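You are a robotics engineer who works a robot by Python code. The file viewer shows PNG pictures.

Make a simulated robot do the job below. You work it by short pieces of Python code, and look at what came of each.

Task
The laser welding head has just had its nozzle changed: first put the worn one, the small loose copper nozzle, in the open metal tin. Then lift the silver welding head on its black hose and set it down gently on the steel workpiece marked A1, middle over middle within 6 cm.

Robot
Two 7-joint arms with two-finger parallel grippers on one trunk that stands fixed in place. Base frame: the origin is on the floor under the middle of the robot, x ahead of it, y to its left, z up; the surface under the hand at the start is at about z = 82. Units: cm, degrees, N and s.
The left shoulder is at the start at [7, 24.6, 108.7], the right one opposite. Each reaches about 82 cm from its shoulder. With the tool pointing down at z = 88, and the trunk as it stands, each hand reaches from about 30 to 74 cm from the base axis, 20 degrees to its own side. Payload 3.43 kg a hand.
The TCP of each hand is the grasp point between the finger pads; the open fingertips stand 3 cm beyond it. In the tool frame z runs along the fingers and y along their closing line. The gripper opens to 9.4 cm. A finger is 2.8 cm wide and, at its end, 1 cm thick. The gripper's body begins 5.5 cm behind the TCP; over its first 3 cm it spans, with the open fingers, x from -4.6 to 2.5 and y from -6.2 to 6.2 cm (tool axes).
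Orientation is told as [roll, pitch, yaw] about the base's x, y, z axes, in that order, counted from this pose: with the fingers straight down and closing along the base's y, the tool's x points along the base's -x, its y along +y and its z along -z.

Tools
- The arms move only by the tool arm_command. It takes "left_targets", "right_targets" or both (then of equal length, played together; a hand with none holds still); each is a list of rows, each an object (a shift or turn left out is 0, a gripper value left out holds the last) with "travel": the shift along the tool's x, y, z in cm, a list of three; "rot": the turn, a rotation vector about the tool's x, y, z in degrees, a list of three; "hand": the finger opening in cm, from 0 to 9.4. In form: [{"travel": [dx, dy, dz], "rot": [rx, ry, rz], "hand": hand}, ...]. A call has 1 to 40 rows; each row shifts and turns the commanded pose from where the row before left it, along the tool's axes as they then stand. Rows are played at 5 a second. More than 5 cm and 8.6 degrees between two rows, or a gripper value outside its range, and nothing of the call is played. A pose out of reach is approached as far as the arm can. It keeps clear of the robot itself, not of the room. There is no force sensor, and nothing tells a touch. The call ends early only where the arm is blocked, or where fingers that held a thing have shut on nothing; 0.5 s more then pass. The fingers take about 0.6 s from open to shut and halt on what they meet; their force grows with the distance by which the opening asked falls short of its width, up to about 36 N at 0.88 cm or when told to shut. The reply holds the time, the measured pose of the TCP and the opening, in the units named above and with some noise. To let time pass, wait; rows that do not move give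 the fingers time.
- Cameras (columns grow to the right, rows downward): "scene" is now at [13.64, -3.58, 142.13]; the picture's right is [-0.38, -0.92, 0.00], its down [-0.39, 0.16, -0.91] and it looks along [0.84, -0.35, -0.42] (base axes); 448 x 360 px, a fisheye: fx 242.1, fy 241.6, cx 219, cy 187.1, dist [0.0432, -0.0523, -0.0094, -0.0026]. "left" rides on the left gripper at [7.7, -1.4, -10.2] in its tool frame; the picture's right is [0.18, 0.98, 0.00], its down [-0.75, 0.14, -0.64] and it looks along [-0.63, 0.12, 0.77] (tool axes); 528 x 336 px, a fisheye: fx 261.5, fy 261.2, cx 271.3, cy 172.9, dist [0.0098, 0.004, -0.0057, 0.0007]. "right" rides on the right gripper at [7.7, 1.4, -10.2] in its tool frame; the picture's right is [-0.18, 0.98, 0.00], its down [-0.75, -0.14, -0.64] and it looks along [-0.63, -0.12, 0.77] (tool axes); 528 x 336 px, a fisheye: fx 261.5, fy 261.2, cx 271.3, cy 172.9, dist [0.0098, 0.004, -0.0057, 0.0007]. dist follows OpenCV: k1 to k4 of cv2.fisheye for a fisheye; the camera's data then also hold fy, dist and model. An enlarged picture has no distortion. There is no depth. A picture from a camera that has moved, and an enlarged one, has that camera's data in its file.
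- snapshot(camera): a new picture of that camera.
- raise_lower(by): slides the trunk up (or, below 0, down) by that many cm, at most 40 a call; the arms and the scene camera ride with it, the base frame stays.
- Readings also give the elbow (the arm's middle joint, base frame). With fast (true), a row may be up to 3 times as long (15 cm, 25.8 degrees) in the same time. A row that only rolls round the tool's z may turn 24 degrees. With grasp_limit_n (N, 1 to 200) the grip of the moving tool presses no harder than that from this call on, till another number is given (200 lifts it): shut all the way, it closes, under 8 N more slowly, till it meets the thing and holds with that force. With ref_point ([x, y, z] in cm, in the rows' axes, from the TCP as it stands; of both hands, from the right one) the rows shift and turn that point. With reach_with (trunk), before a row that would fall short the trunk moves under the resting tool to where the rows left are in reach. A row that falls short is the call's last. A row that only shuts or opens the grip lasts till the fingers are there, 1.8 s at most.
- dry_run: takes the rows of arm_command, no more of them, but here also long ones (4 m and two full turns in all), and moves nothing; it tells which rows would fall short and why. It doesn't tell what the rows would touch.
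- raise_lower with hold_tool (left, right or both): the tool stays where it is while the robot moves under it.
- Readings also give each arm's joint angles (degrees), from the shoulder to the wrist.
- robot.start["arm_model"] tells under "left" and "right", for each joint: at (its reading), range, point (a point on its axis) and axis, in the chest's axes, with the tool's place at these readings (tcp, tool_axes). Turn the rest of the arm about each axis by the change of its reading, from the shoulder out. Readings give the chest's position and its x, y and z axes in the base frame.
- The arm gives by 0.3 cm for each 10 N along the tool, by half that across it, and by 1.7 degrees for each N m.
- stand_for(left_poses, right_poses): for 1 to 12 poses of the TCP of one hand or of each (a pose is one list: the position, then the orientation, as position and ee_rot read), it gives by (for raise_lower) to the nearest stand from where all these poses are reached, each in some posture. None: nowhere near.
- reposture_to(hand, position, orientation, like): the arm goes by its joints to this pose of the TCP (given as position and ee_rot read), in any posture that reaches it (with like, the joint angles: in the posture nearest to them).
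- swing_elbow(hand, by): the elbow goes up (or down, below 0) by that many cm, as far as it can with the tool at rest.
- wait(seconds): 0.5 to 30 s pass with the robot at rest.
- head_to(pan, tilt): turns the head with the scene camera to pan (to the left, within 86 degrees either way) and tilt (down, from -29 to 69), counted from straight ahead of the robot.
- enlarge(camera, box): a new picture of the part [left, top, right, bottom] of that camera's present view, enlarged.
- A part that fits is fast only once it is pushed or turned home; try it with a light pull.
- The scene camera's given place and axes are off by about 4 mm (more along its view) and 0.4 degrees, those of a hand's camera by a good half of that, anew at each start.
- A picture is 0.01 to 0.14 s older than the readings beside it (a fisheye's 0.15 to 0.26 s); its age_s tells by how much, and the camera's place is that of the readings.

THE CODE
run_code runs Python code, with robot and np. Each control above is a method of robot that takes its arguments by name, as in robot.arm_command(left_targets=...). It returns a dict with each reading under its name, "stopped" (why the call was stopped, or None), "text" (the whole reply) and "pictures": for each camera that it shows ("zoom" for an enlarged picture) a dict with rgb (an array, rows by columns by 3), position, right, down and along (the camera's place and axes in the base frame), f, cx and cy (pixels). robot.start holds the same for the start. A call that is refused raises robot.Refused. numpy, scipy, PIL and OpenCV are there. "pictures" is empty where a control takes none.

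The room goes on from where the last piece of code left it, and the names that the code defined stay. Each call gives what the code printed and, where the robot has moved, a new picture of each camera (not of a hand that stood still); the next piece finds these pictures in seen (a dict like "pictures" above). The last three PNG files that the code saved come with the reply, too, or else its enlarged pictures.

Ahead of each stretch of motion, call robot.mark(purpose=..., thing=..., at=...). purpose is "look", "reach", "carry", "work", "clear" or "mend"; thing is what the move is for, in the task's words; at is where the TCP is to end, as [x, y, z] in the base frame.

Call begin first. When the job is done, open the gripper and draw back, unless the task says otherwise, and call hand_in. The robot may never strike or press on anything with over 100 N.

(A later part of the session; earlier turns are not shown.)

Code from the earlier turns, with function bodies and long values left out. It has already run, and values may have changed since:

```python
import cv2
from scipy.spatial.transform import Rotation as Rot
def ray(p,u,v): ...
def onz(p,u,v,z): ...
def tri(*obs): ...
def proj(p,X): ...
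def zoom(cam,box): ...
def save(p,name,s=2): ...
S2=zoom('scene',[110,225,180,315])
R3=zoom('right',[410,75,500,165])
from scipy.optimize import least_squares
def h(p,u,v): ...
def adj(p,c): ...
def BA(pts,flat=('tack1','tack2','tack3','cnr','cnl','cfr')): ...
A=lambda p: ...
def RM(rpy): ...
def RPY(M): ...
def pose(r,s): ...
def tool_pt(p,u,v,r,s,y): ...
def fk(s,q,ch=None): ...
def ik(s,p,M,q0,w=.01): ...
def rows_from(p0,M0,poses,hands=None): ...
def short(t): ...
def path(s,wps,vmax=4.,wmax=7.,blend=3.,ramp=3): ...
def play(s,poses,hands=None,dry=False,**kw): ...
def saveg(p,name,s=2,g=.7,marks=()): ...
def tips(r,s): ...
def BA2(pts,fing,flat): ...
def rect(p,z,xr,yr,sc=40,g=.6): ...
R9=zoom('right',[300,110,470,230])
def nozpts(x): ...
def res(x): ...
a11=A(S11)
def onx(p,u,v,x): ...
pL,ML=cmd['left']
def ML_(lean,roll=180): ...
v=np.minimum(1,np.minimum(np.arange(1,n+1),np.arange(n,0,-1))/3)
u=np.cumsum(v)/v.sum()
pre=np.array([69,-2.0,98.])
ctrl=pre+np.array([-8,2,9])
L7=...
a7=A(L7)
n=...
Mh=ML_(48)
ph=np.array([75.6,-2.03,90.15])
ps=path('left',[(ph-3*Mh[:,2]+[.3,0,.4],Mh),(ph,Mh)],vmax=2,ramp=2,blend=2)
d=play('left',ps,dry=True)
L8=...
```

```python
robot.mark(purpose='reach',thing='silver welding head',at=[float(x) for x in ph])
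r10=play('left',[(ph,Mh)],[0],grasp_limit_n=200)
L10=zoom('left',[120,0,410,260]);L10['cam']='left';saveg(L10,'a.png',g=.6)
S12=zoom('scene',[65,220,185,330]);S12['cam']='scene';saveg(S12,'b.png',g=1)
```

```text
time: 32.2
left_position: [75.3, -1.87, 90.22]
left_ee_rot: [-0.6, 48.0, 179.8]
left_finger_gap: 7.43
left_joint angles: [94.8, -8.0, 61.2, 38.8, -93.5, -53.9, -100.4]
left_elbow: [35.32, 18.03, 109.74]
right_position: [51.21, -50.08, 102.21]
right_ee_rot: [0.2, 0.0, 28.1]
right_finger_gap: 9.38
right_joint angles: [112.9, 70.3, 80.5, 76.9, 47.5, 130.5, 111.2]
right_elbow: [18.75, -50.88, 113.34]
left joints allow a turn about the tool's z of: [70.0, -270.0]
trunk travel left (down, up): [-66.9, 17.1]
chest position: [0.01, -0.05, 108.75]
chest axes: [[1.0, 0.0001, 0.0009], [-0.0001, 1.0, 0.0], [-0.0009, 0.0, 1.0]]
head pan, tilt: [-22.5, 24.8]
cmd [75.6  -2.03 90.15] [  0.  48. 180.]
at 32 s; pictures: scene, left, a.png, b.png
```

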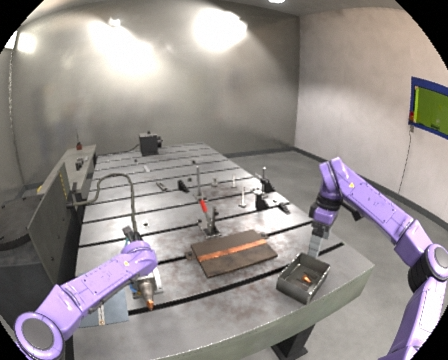

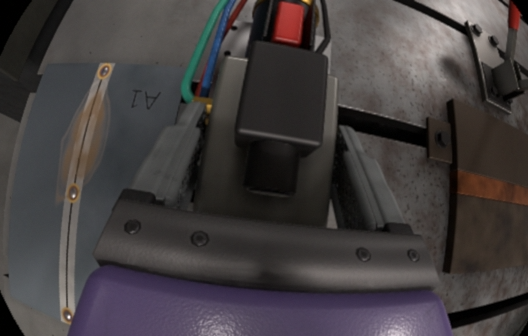

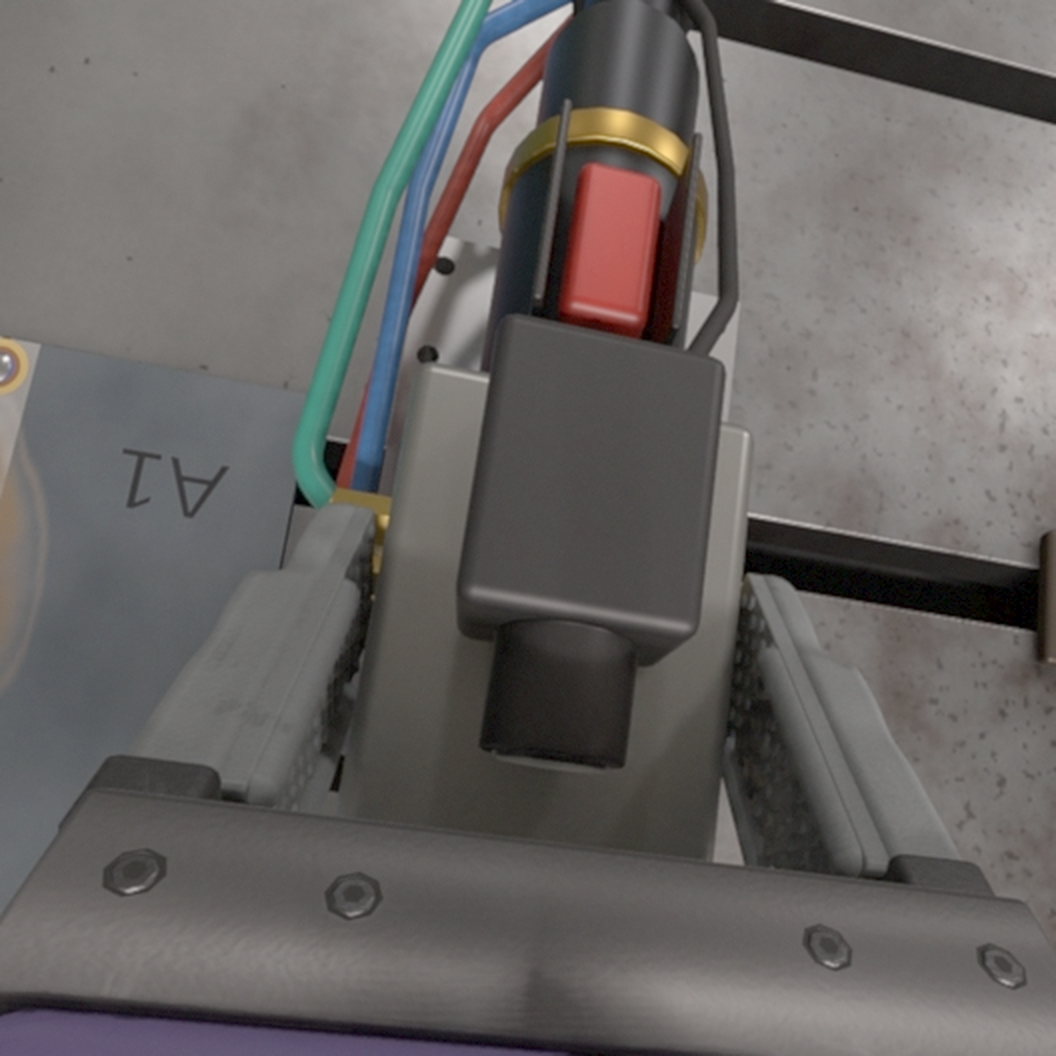

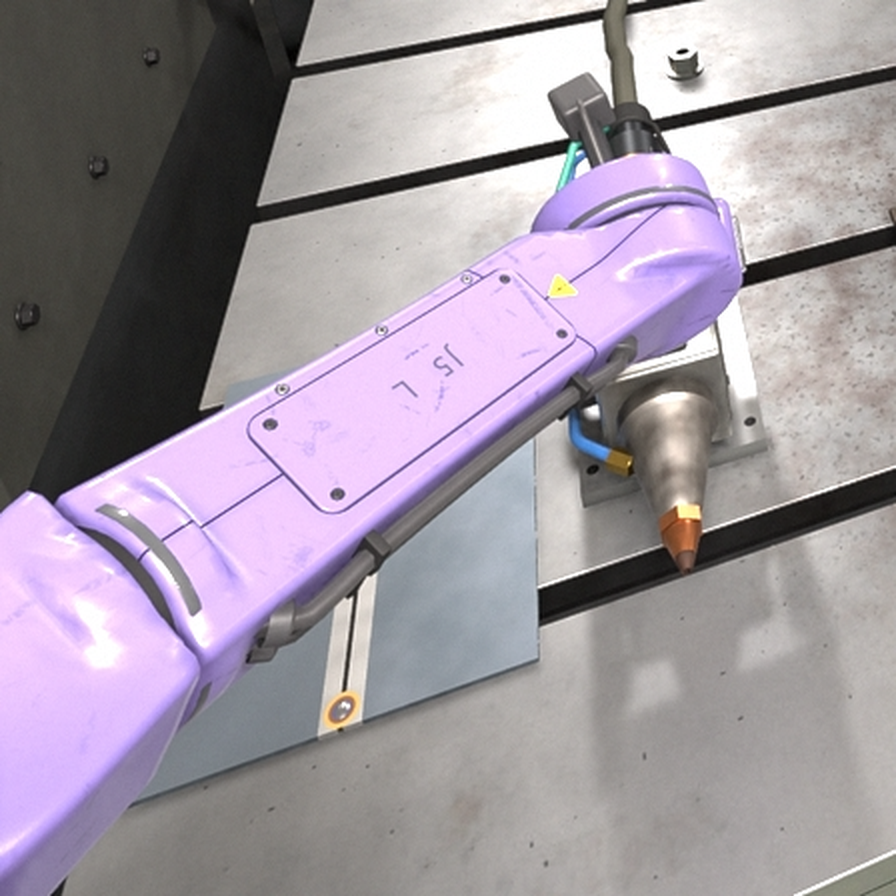

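```python
goal=np.array([69.0,14.1,90.5])
robot.mark(purpose='carry',thing='silver welding head',at=[float(x) for x in goal])
p1=np.array([75.3,-1.87,92.4])
ps=path('left',[(p1,Mh)],vmax=.8,ramp=1)
r11=play('left',ps)
L11=zoom('left',[120,0,410,260]);L11['cam']='left';saveg(L11,'a.png',g=.6)
S13=zoom('scene',[65,220,185,330]);S13['cam']='scene';saveg(S13,'b.png',g=1)
```

```text
time: 33.8
left_position: [75.62, -1.85, 91.77]
left_ee_rot: [-0.1, 47.8, 179.6]
left_finger_gap: 7.44
left_joint angles: [96.4, -5.4, 64.5, 42.9, -95.0, -56.2, -99.6]
left_elbow: [35.5, 19.36, 110.98]
right_position: [51.77, -50.11, 102.12]
right_ee_rot: [-0.1, 0.2, 28.1]
right_finger_gap: 9.38
right_joint angles: [112.6, 70.4, 80.7, 77.3, 47.7, 129.9, 111.7]
right_elbow: [18.57, -51.08, 113.18]
left joints allow a turn about the tool's z of: [70.0, -270.0]
trunk travel left (down, up): [-66.9, 17.1]
chest position: [0.4, 0.03, 108.93]
chest axes: [[1.0, -0.0002, -0.0047], [0.0002, 1.0, 0.0005], [0.0047, -0.0005, 1.0]]
head pan, tilt: [-22.5, 24.8]
cmd [75.3  -1.87 92.4 ] [  0.  48. 180.]
at 34 s; pictures: scene, right, left, a.png, b.png
```

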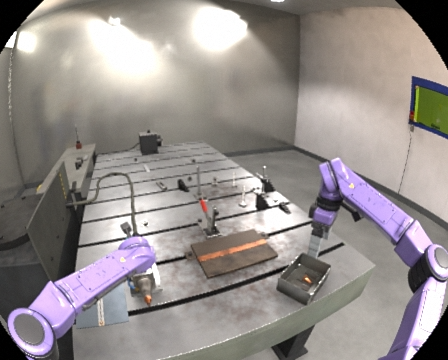

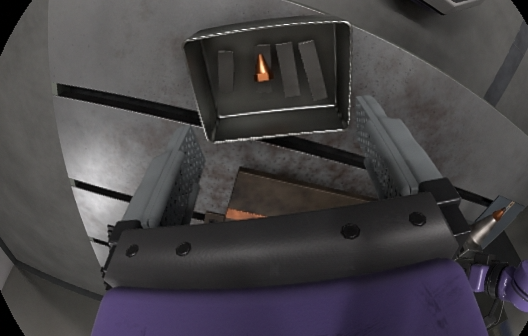

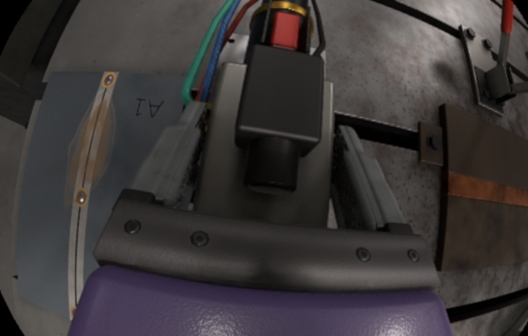

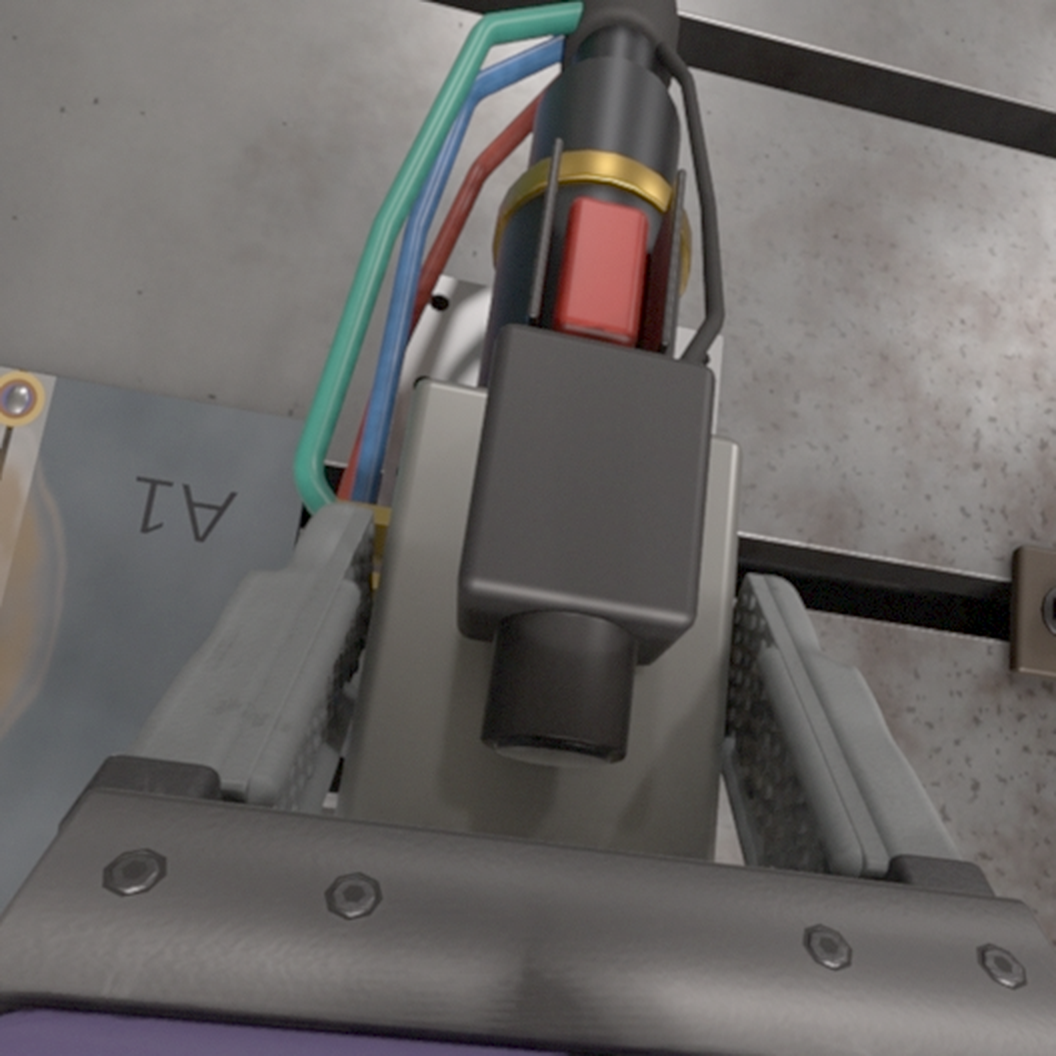

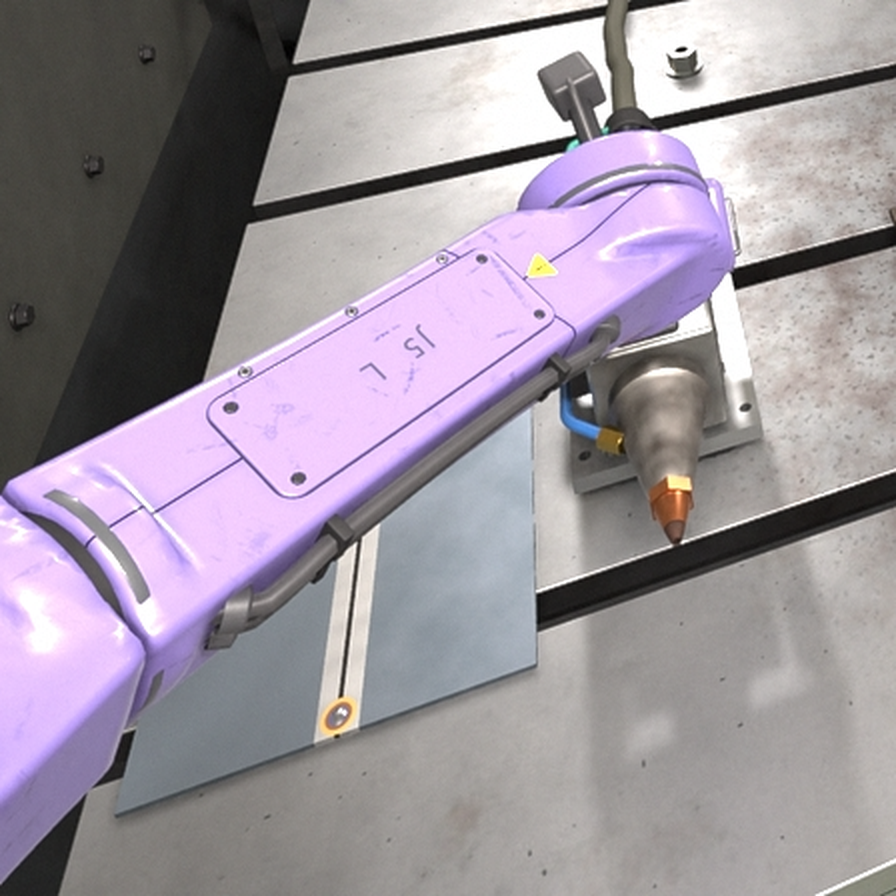

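```python
a8L=A(L8)
HL={ # landmarks of the head at its first place
'hole_l':tri(h(a7,373,147),h(a8L,437,264)),
'blk_fl':tri(h(a11,337,437),h(a7,412,419),h(a8L,467,594)),
'blk_fr':tri(h(a7,581,446),h(a8L,692,626)),
'main_bl':tri(h(a11,266,402),h(a7,370,250),h(a8L,419,365)),
'main_br':tri(h(a7,637,305),h(a8L,744,427)),
'trig_b':tri(h(a11,400,230),h(a7,534,72),h(a8L,616,169)),
'guard_l':tri(h(a11,335,211),h(a7,486,14),h(a8L,560,101)),
'guard_r':tri(h(a11,451,185),h(a7,599,40),h(a8L,691,133)),
}
for k in HL: print(k,HL[k])
HL={k:v[0] for k,v in HL.items()}
HL['tip']=onz(*h(A(S12),686,570),86.3);HL['hole_fr']=onz(*h(A(S12),749,421),82.75);HL['hole_fl']=onz(*h(A(S12),593,469),82.75)
print(HL['tip'],HL['hole_fr'],HL['hole_fl'])
HC=np.array([79.05,-2.05,81.9])
def fithead(obs):
    def T(x,X): return Rot.from_euler('xyz',x[3:],degrees=True).apply(X-HC)+HC+x[:3]
    def res(x):
        r=[]
        for k,(p,u,v) in obs:
            o,d=ray(p,u,v);r+=list(np.cross(d,T(x,HL[k])-o))
        return r
    s=least_squares(res,np.zeros(6));print('shift, rpy',s.x,'rms',np.sqrt(2*s.cost/len(obs)).round(3))
    for c in ([67.7,2.95,81.9],[67.7,-7.05,81.9],[90.4,2.95,81.9],[90.4,-7.05,81.9]): print(' base corner',T(s.x,np.array(c)))
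    return lambda X:T(s.x,np.array(X,float))
a=A(L11);b=A(S13)
T1=fithead([('hole_l',h(a,440,302)),('blk_fl',h(a,470,579)),('blk_fr',h(a,691,616)),('main_bl',h(a,422,380)),('main_br',h(a,738,443)),('trig_b',h(a,611,204)),('guard_l',h(a,558,140)),('guard_r',h(a,681,171)),('tip',h(b,676,541)),('hole_fr',h(b,745,407)),('hole_fl',h(b,585,456))])
t,M=pose(r11,'left');print('front box edge in tool',M.T@(T1([68.3,-2,89.55])-t),'main edge',M.T@(T1([71.2,-2,89.8])-t))
R13=zoom('right',[455,185,528,290]);R13['cam']='right';saveg(R13,'a.png',g=.6)
```

```text
hole_l (array([87.08,  1.97, 85.78]), [0.07, 0.07])
blk_fl (array([76.48, -0.29, 92.3 ]), [0.04, 0.03, 0.07])
blk_fr (array([76.69, -3.93, 91.95]), [0.09, 0.09])
main_bl (array([81.6 ,  1.32, 89.71]), [0.05, 0.06, 0.1])
main_br (array([82.41, -5.64, 88.49]), [0.03, 0.03])
trig_b (array([87.12, -2.03, 89.52]), [0.05, 0.05, 0.1])
guard_l (array([87.76, -0.64, 90.09]), [0.03, 0.06, 0.1])
guard_r (array([87.88, -3.44, 89.99]), [0.03, 0.1, 0.07])
[58.27 -1.81 86.3 ] [69.27 -6.18 82.75] [69.33  2.39 82.75]
shift, rpy [-0.33 -0.01  1.12 -0.61  3.75 -0.47] rms 0.094
 base corner [67.43  3.03 83.71]
 base corner [67.36 -6.97 83.82]
 base corner [90.08  2.84 82.23]
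 base corner [90.01 -7.16 82.33]
front box edge in tool [-5.09  0.04 -5.  ] main edge [-3.09  0.04 -2.89]
at 34 s; pictures: a.png
```

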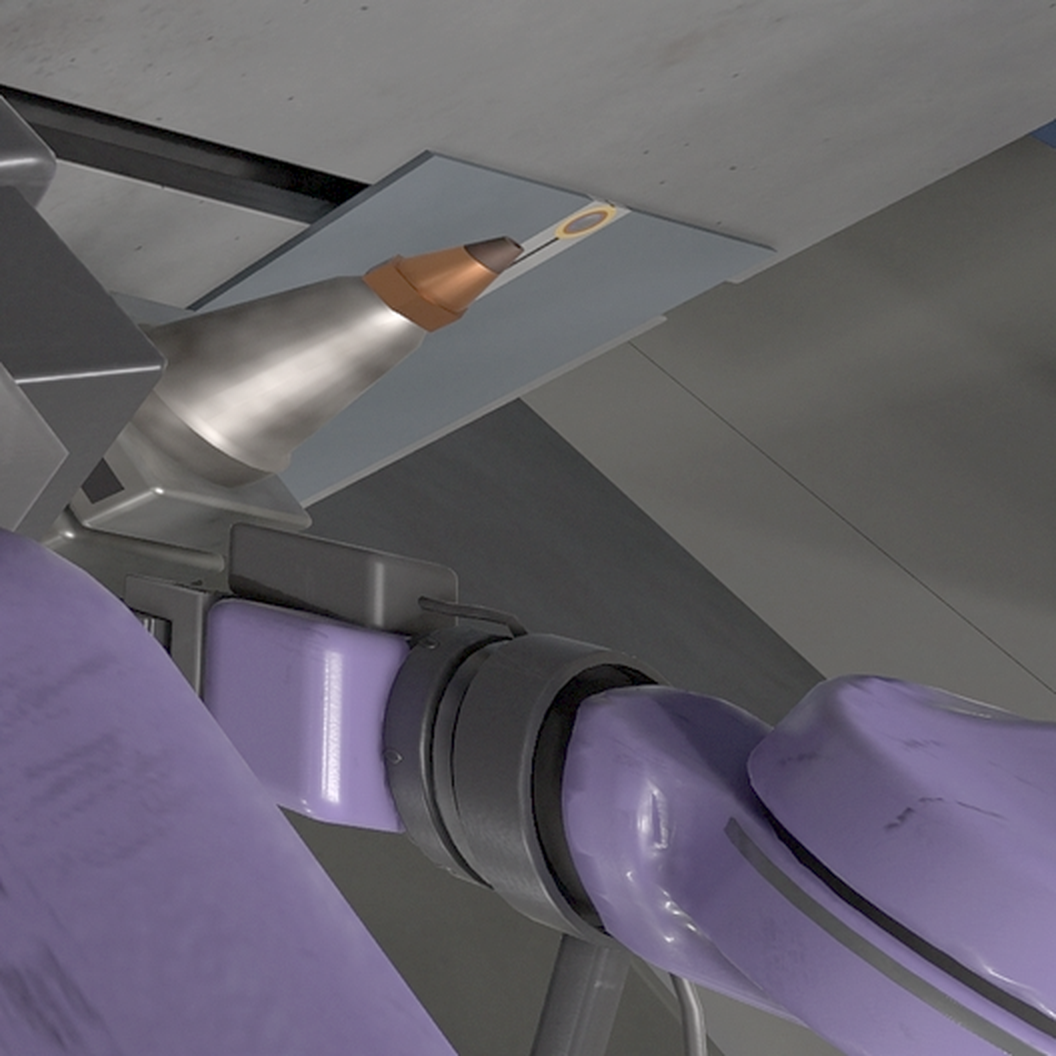

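```python
a10L=A(L10)
for k,u,v,z in [('hole_l',444,266,82.75),('blk_fl',469,592,92.25),('blk_fr',693,626,92.25),('main_bl',425,365,89.65),('main_br',748,431,89.65),('trig_b',622,170,89.6),('guard_l',567,102,90.05),('guard_r',698,135,90.05)]:
    HL[k]=onz(*h(a10L,u,v),z);print(k,HL[k])
HL['ffr']=np.array([68.42,-5.18,89.43]);HL['ffl']=np.array([68.42,1.08,89.43]);HL['mfr']=np.array([71.43,-5.33,89.6])
HL['tip']=tri(h(A(S2),526,788),h(A(R9),846,373),h(A(R3),233,421))[0];print(HL['tip'])
c=A(R13)
print('tip now',tri(h(b,676,541),h(c,514,243)),'ffr now',tri(h(b,710,328),h(c,160,491)))
T1=fithead([('hole_l',h(a,440,302)),('blk_fl',h(a,470,579)),('blk_fr',h(a,691,616)),('main_bl',h(a,422,380)),('main_br',h(a,738,443)),('trig_b',h(a,611,204)),('guard_l',h(a,558,140)),('guard_r',h(a,681,171)),('tip',h(b,676,541)),('hole_fr',h(b,745,407)),('hole_fl',h(b,585,456)),('tip',h(c,514,243)),('ffr',h(c,160,491)),('mfr',h(c,70,535))])
print('grip point moved with head',T1([77,-2,88.7]),'with hand',t+M@pose(r10,'left')[1].T@(np.array([77,-2,88.7])-pose(r10,'left')[0]))
for lean in (52,55,58,60):
    print(lean,play('left',[(np.array([74.3,0,95.5]),ML_(lean-3)),(np.array([69,14.1,95.5]),ML_(lean)),(np.array([69,14.1,90]),ML_(lean))],dry=True)['text'])
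```

```text
hole_l [89.5   2.21 82.75]
blk_fl [76.53 -0.34 92.25]
blk_fr [76.56 -3.89 92.25]
main_bl [81.74  1.25 89.65]
main_br [81.67 -5.42 89.65]
trig_b [87.1  -2.13 89.6 ]
guard_l [87.92 -0.77 90.05]
guard_r [87.89 -3.6  90.05]
[58.19 -2.   86.28]
tip now (array([58.28, -1.67, 88.74]), [0.02, 0.02]) ffr now (array([68.61, -4.9 , 91.16]), [0.04, 0.04])
shift, rpy [-0.32  0.13  1.05 -0.18  3.84 -0.31] rms 0.072
 base corner [67.44  3.14 83.69]
 base corner [67.38 -6.86 83.72]
 base corner [90.09  3.02 82.17]
 base corner [90.03 -6.98 82.2 ]
grip point moved with head [77.15 -1.84 89.87] with hand [77.31 -2.01 90.24]
52 every row is in reach
55 every row is in reach
58 every row is in reach
60 every row is in reach
at 34 s; pictures: scene
```

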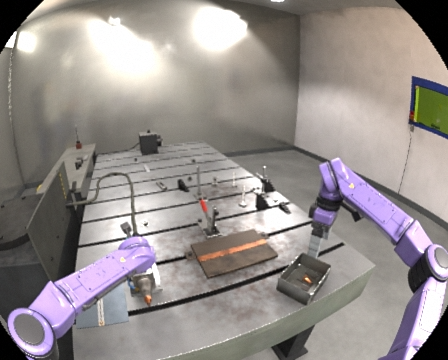

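```python
robot.mark(purpose='carry',thing='silver welding head',at=[float(x) for x in goal])
ps=path('left',[(np.array([75.0,-1.8,93.4]),ML_(54))],vmax=.8,wmax=2.5,ramp=1)
r12=play('left',ps)
L12=zoom('left',[120,0,410,260]);L12['cam']='left';saveg(L12,'a.png',g=.6)
S14=zoom('scene',[65,220,185,330]);S14['cam']='scene';saveg(S14,'b.png',g=1)
R14=zoom('right',[455,185,528,290]);R14['cam']='right';saveg(R14,'c.png',g=.6)
```

```text
time: 35.2
left_position: [75.33, -1.76, 92.77]
left_ee_rot: [0.1, 53.7, 179.8]
left_finger_gap: 7.43
left_joint angles: [99.7, -3.3, 60.1, 50.7, -103.4, -53.7, -88.4]
left_elbow: [35.42, 20.4, 112.46]
right_position: [51.76, -50.11, 102.1]
right_ee_rot: [-0.1, 0.2, 28.1]
right_finger_gap: 9.38
right_joint angles: [112.6, 70.4, 80.7, 77.3, 47.7, 129.9, 111.7]
right_elbow: [18.57, -51.08, 113.18]
left joints allow a turn about the tool's z of: [80.0, -270.0]
trunk travel left (down, up): [-66.9, 17.1]
chest position: [0.38, 0.03, 108.93]
chest axes: [[1.0, 0.0, -0.0046], [0.0, 1.0, 0.0004], [0.0046, -0.0004, 1.0]]
head pan, tilt: [-22.5, 24.8]
cmd [75.  -1.8 93.4] [  0.  54. 180.]
at 35 s; pictures: scene, left, a.png, b.png, c.png
```

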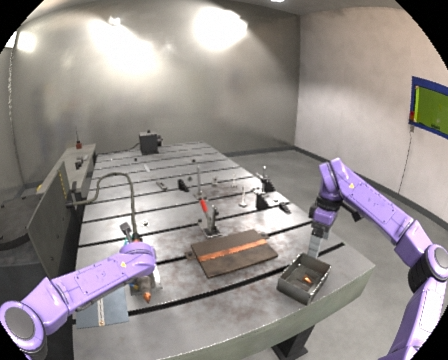

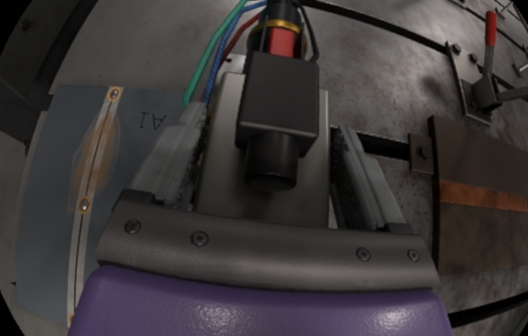

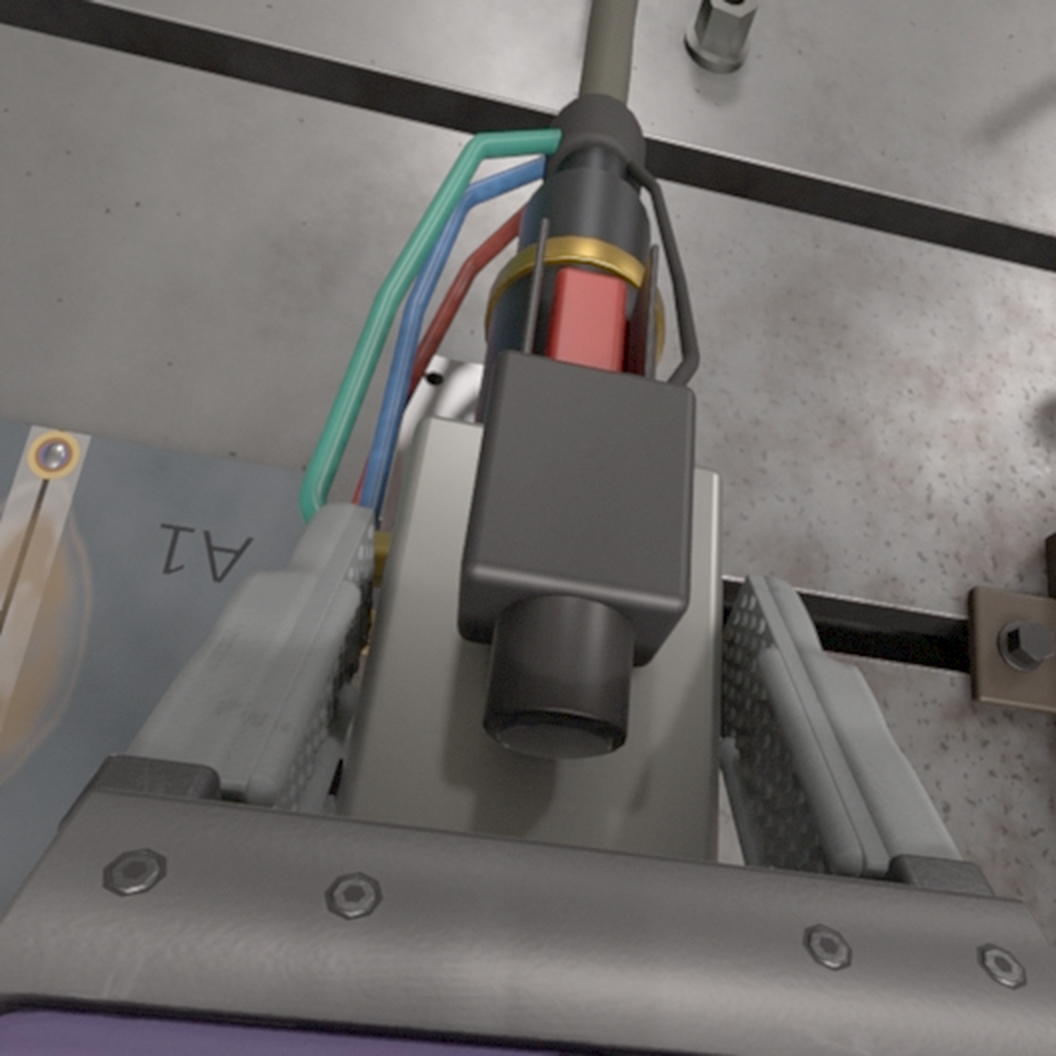

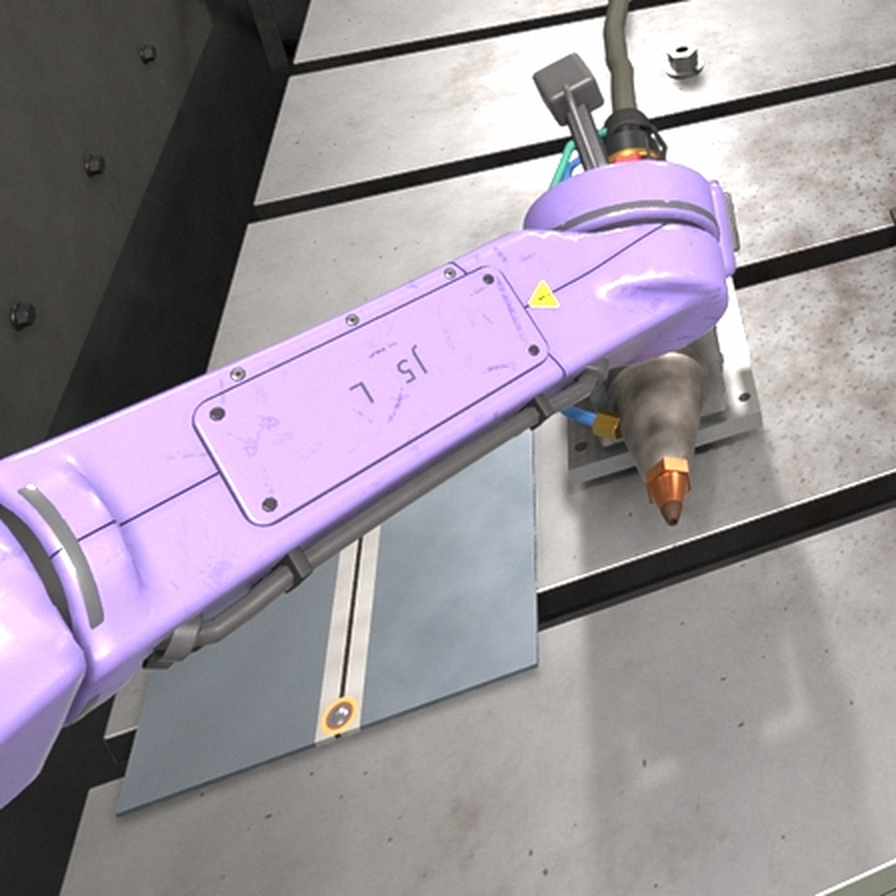

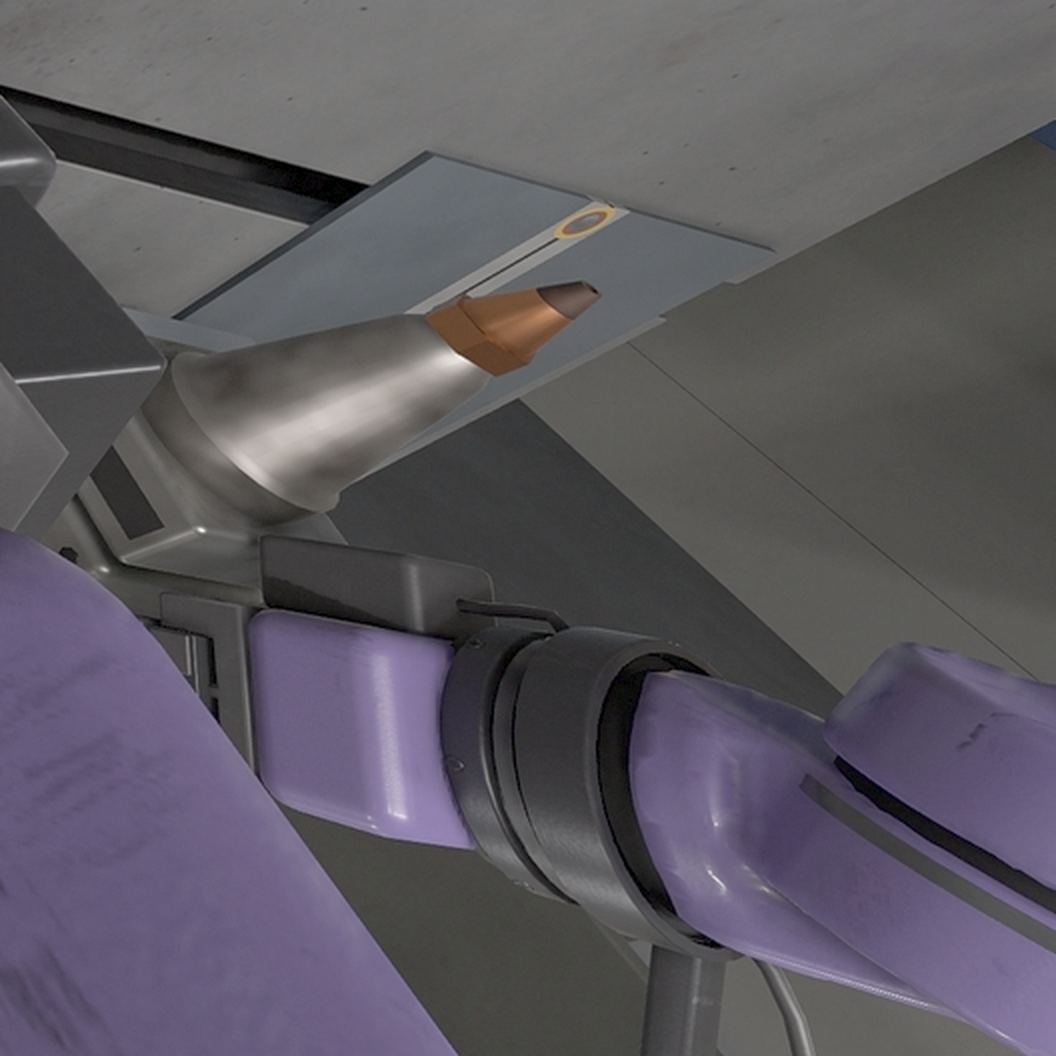

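```python
a=A(L12);b=A(S14);c=A(R14)
T2=fithead([('hole_l',h(a,435,379)),('blk_fl',h(a,473,569)),('blk_fr',h(a,682,604)),('main_bl',h(a,426,420)),('main_br',h(a,717,472)),('trig_b',h(a,593,272)),('guard_l',h(a,545,220)),('guard_r',h(a,654,245)),('tip',h(b,673,521)),('hole_fr',h(b,744,397)),('hole_fl',h(b,580,446)),('tip',h(c,593,288)),('ffr',h(c,201,530)),('mfr',h(c,105,569))])
t0,M0=pose(r10,'left');t,M=pose(r12,'left')
for X in ([68.3,-2,89.55],[71.2,-2,89.8],[73.95,2,89.35],[75,-2,89.5],[77,-2,87.3],[78.5,-2,89.5]):
    print(X,M0.T@(np.array(X)-t0),M.T@(T2(X)-t))
L13=zoom('left',[150,80,250,220]);saveg(L13,'a.png',g=.5)
L14=zoom('left',[295,105,395,235]);saveg(L14,'b.png',g=.5)
```

```text
shift, rpy [-0.95  0.09  1.91 -0.15  6.51 -0.33] rms 0.063
 base corner [66.85  3.11 85.09]
 base corner [66.8  -6.89 85.11]
 base corner [89.4   2.98 82.51]
 base corner [89.35 -7.02 82.54]
[68.3, -2, 89.55] [-5.18  0.1  -4.75] [-4.28  0.1  -5.59]
[71.2, -2, 89.8] [-3.06  0.12 -2.77] [-2.62  0.11 -3.2 ]
[73.95, 2, 89.35] [-1.56 -3.87 -0.39] [-1.65 -3.89 -0.58]
[75, -2, 89.5] [-0.74  0.13  0.26] [-1.    0.11  0.25]
[77, -2, 87.3] [-1.03  0.16  3.22] [-1.91  0.12  3.08]
[78.5, -2, 89.5] [1.61 0.15 2.86] [0.74 0.11 3.28]
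at 35 s; pictures: a.png, b.png
```

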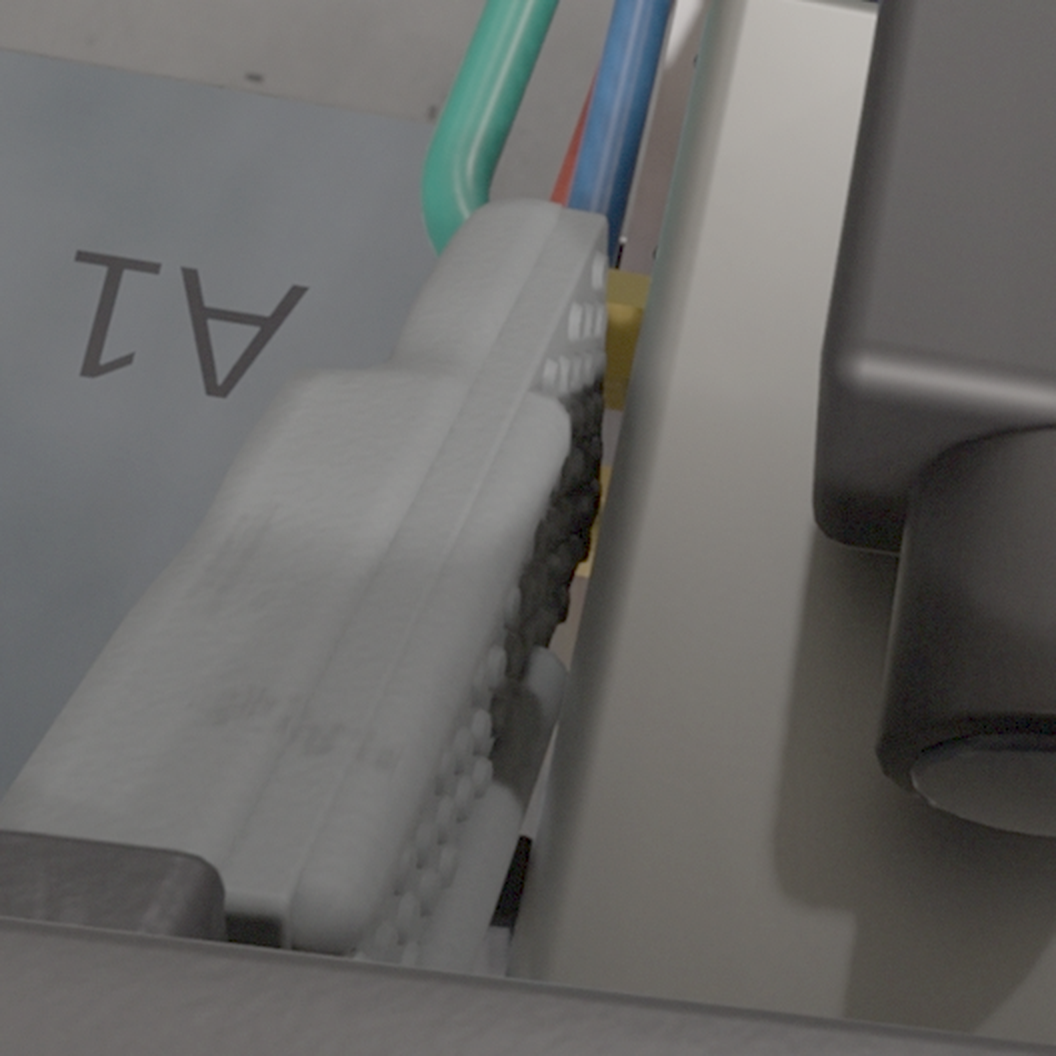

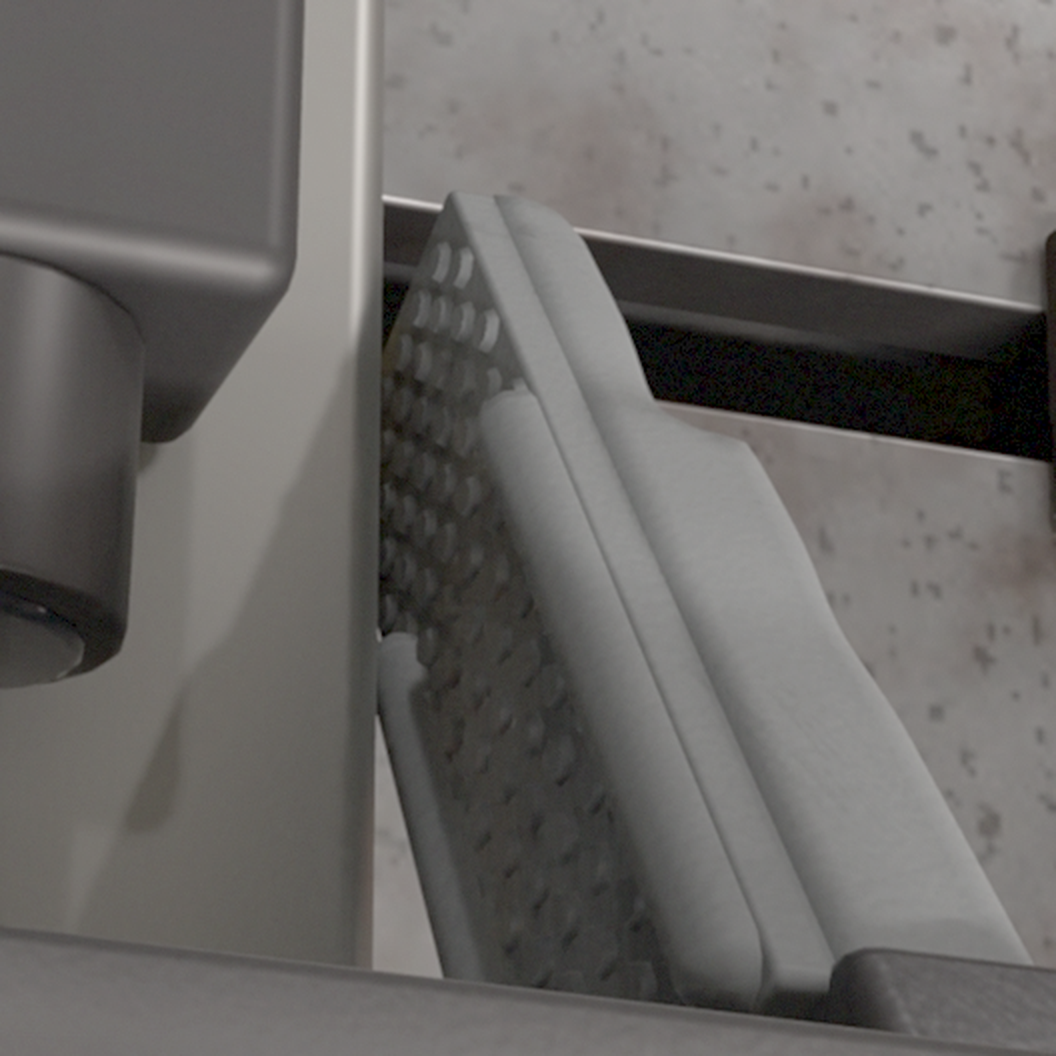

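```python
import time
z=robot.enlarge(camera='left',box=[120,0,410,260]);print(z['text']);La=z['pictures']['zoom']
def track(p,q,uv):
    g=lambda x:cv2.GaussianBlur((255*(cv2.cvtColor(x['rgb'],cv2.COLOR_RGB2GRAY)/255.)**.6).astype('uint8'),(3,3),0)
    p0=(np.array(uv,'float32')/2).reshape(-1,1,2)
    p1,s,e=cv2.calcOpticalFlowPyrLK(g(p),g(q),p0,None,winSize=(15,15),maxLevel=2)
    return 2*(p1-p0).reshape(-1,2)
uv=[(435,379),(473,569),(682,604),(426,420),(717,472),(565,275),(545,225),(478,145),(57,455),(715,50)]
print(track(L12,La,uv))
def fit_tool(p,rd,obs):
    t,M=pose(rd,'left');t0,M0=pose(r10,'left');a=A(p);c0=np.array([-1.2,0,.4])
    def res(x):
        r=[]
        for k,u,v in obs:
            o,d=ray(*h(a,u,v));o=M.T@(o-t);d=M.T@d
            X=Rot.from_rotvec(x[3:],degrees=True).apply(M0.T@(HL[k]-t0)-c0)+c0+x[:3]
            r+=list(np.cross(d,X-o))
        return r+[x[3]*.1,x[5]*.1]
    s=least_squares(res,np.zeros(6));print('slip at rim, turn',s.x,np.sqrt(2*s.cost/len(obs)).round(3))
fit_tool(L11,r11,[('hole_l',440,302),('blk_fl',470,579),('blk_fr',691,616),('main_bl',422,380),('main_br',738,443),('trig_b',611,204),('guard_l',558,140),('guard_r',681,171)])
fit_tool(L12,r12,[('hole_l',435,379),('blk_fl',473,569),('blk_fr',682,604),('main_bl',426,420),('main_br',717,472),('trig_b',593,272),('guard_l',545,220),('guard_r',654,245)])
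print('rim ends',tool_pt(*h(A(dict(L13,cam='left')),552,650),r12,'left',-3.6),tool_pt(*h(A(dict(L14,cam='left')),395,635),r12,'left',3.6))
```

```text
1.36 times; it has an f, cx and cy of its own
[[ 0.05  0.  ]
 [-0.11 -0.25]
 [ 0.32 -0.05]
 [ 0.07 -0.12]
 [-0.14  0.9 ]
 [ 0.56  0.07]
 [ 0.01  0.53]
 [-0.5   0.17]
 [ 0.21  0.04]
 [ 0.09 -0.15]]
slip at rim, turn [-0.14 -0.18 -0.17  0.31 -4.12  0.  ] 0.032
slip at rim, turn [ -0.28   0.05  -0.08   0.43 -12.13  -0.42] 0.054
rim ends [-1.35 -3.6   1.2 ] [-0.32  3.6  -0.06]
at 35 s; pictures: 124_zoom.png
```

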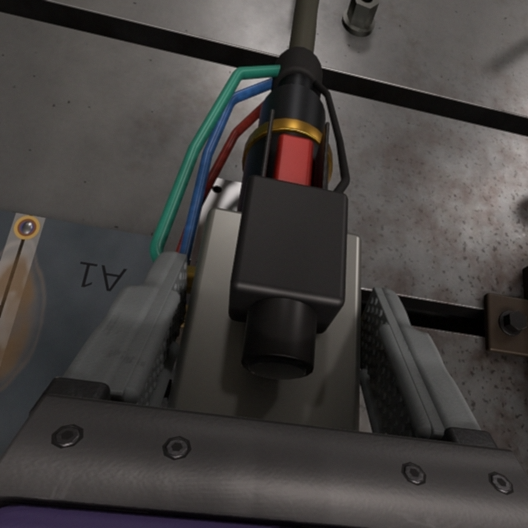

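```python
robot.mark(purpose='carry',thing='silver welding head',at=[float(x) for x in goal])
ps=path('left',[(np.array([74.4,-0.6,94.8]),ML_(54))],vmax=1.,ramp=1)
r13=play('left',ps)
L15=zoom('left',[120,0,410,260]);L15['cam']='left';saveg(L15,'a.png',g=.6)
S15=zoom('scene',[65,220,185,330]);S15['cam']='scene';saveg(S15,'b.png',g=1)
R15=zoom('right',[455,185,528,290]);R15['cam']='right';saveg(R15,'c.png',g=.6)
print(track(L12,L15,uv))
```

```text
time: 36.3
left_position: [74.62, -0.55, 94.13]
left_ee_rot: [0.1, 53.9, 179.7]
left_finger_gap: 7.43
left_joint angles: [102.9, 0.3, 59.9, 56.8, -103.1, -54.6, -86.7]
left_elbow: [35.78, 22.27, 114.06]
right_position: [51.75, -50.09, 102.1]
right_ee_rot: [-0.1, 0.2, 28.1]
right_finger_gap: 9.38
right_joint angles: [112.6, 70.4, 80.7, 77.3, 47.7, 129.9, 111.8]
right_elbow: [18.57, -51.08, 113.18]
left joints allow a turn about the tool's z of: [80.0, -270.0]
trunk travel left (down, up): [-66.9, 17.1]
chest position: [0.37, 0.05, 108.93]
chest axes: [[1.0, 0.0, -0.0045], [0.0, 1.0, 0.0003], [0.0045, -0.0003, 1.0]]
head pan, tilt: [-22.5, 24.8]
cmd [74.4 -0.6 94.8] [  0.  54. 180.]
[[-0.84 15.9 ]
 [ 0.63 -1.85]
 [-1.6  -2.05]
 [ 1.22  8.74]
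 [-3.69  7.11]
 [-2.08 16.14]
 [-2.4  18.18]
 [ 0.44 22.89]
 [55.39 13.69]
 [ 8.68 28.98]]
at 36 s; pictures: scene, left, a.png, b.png, c.png
```

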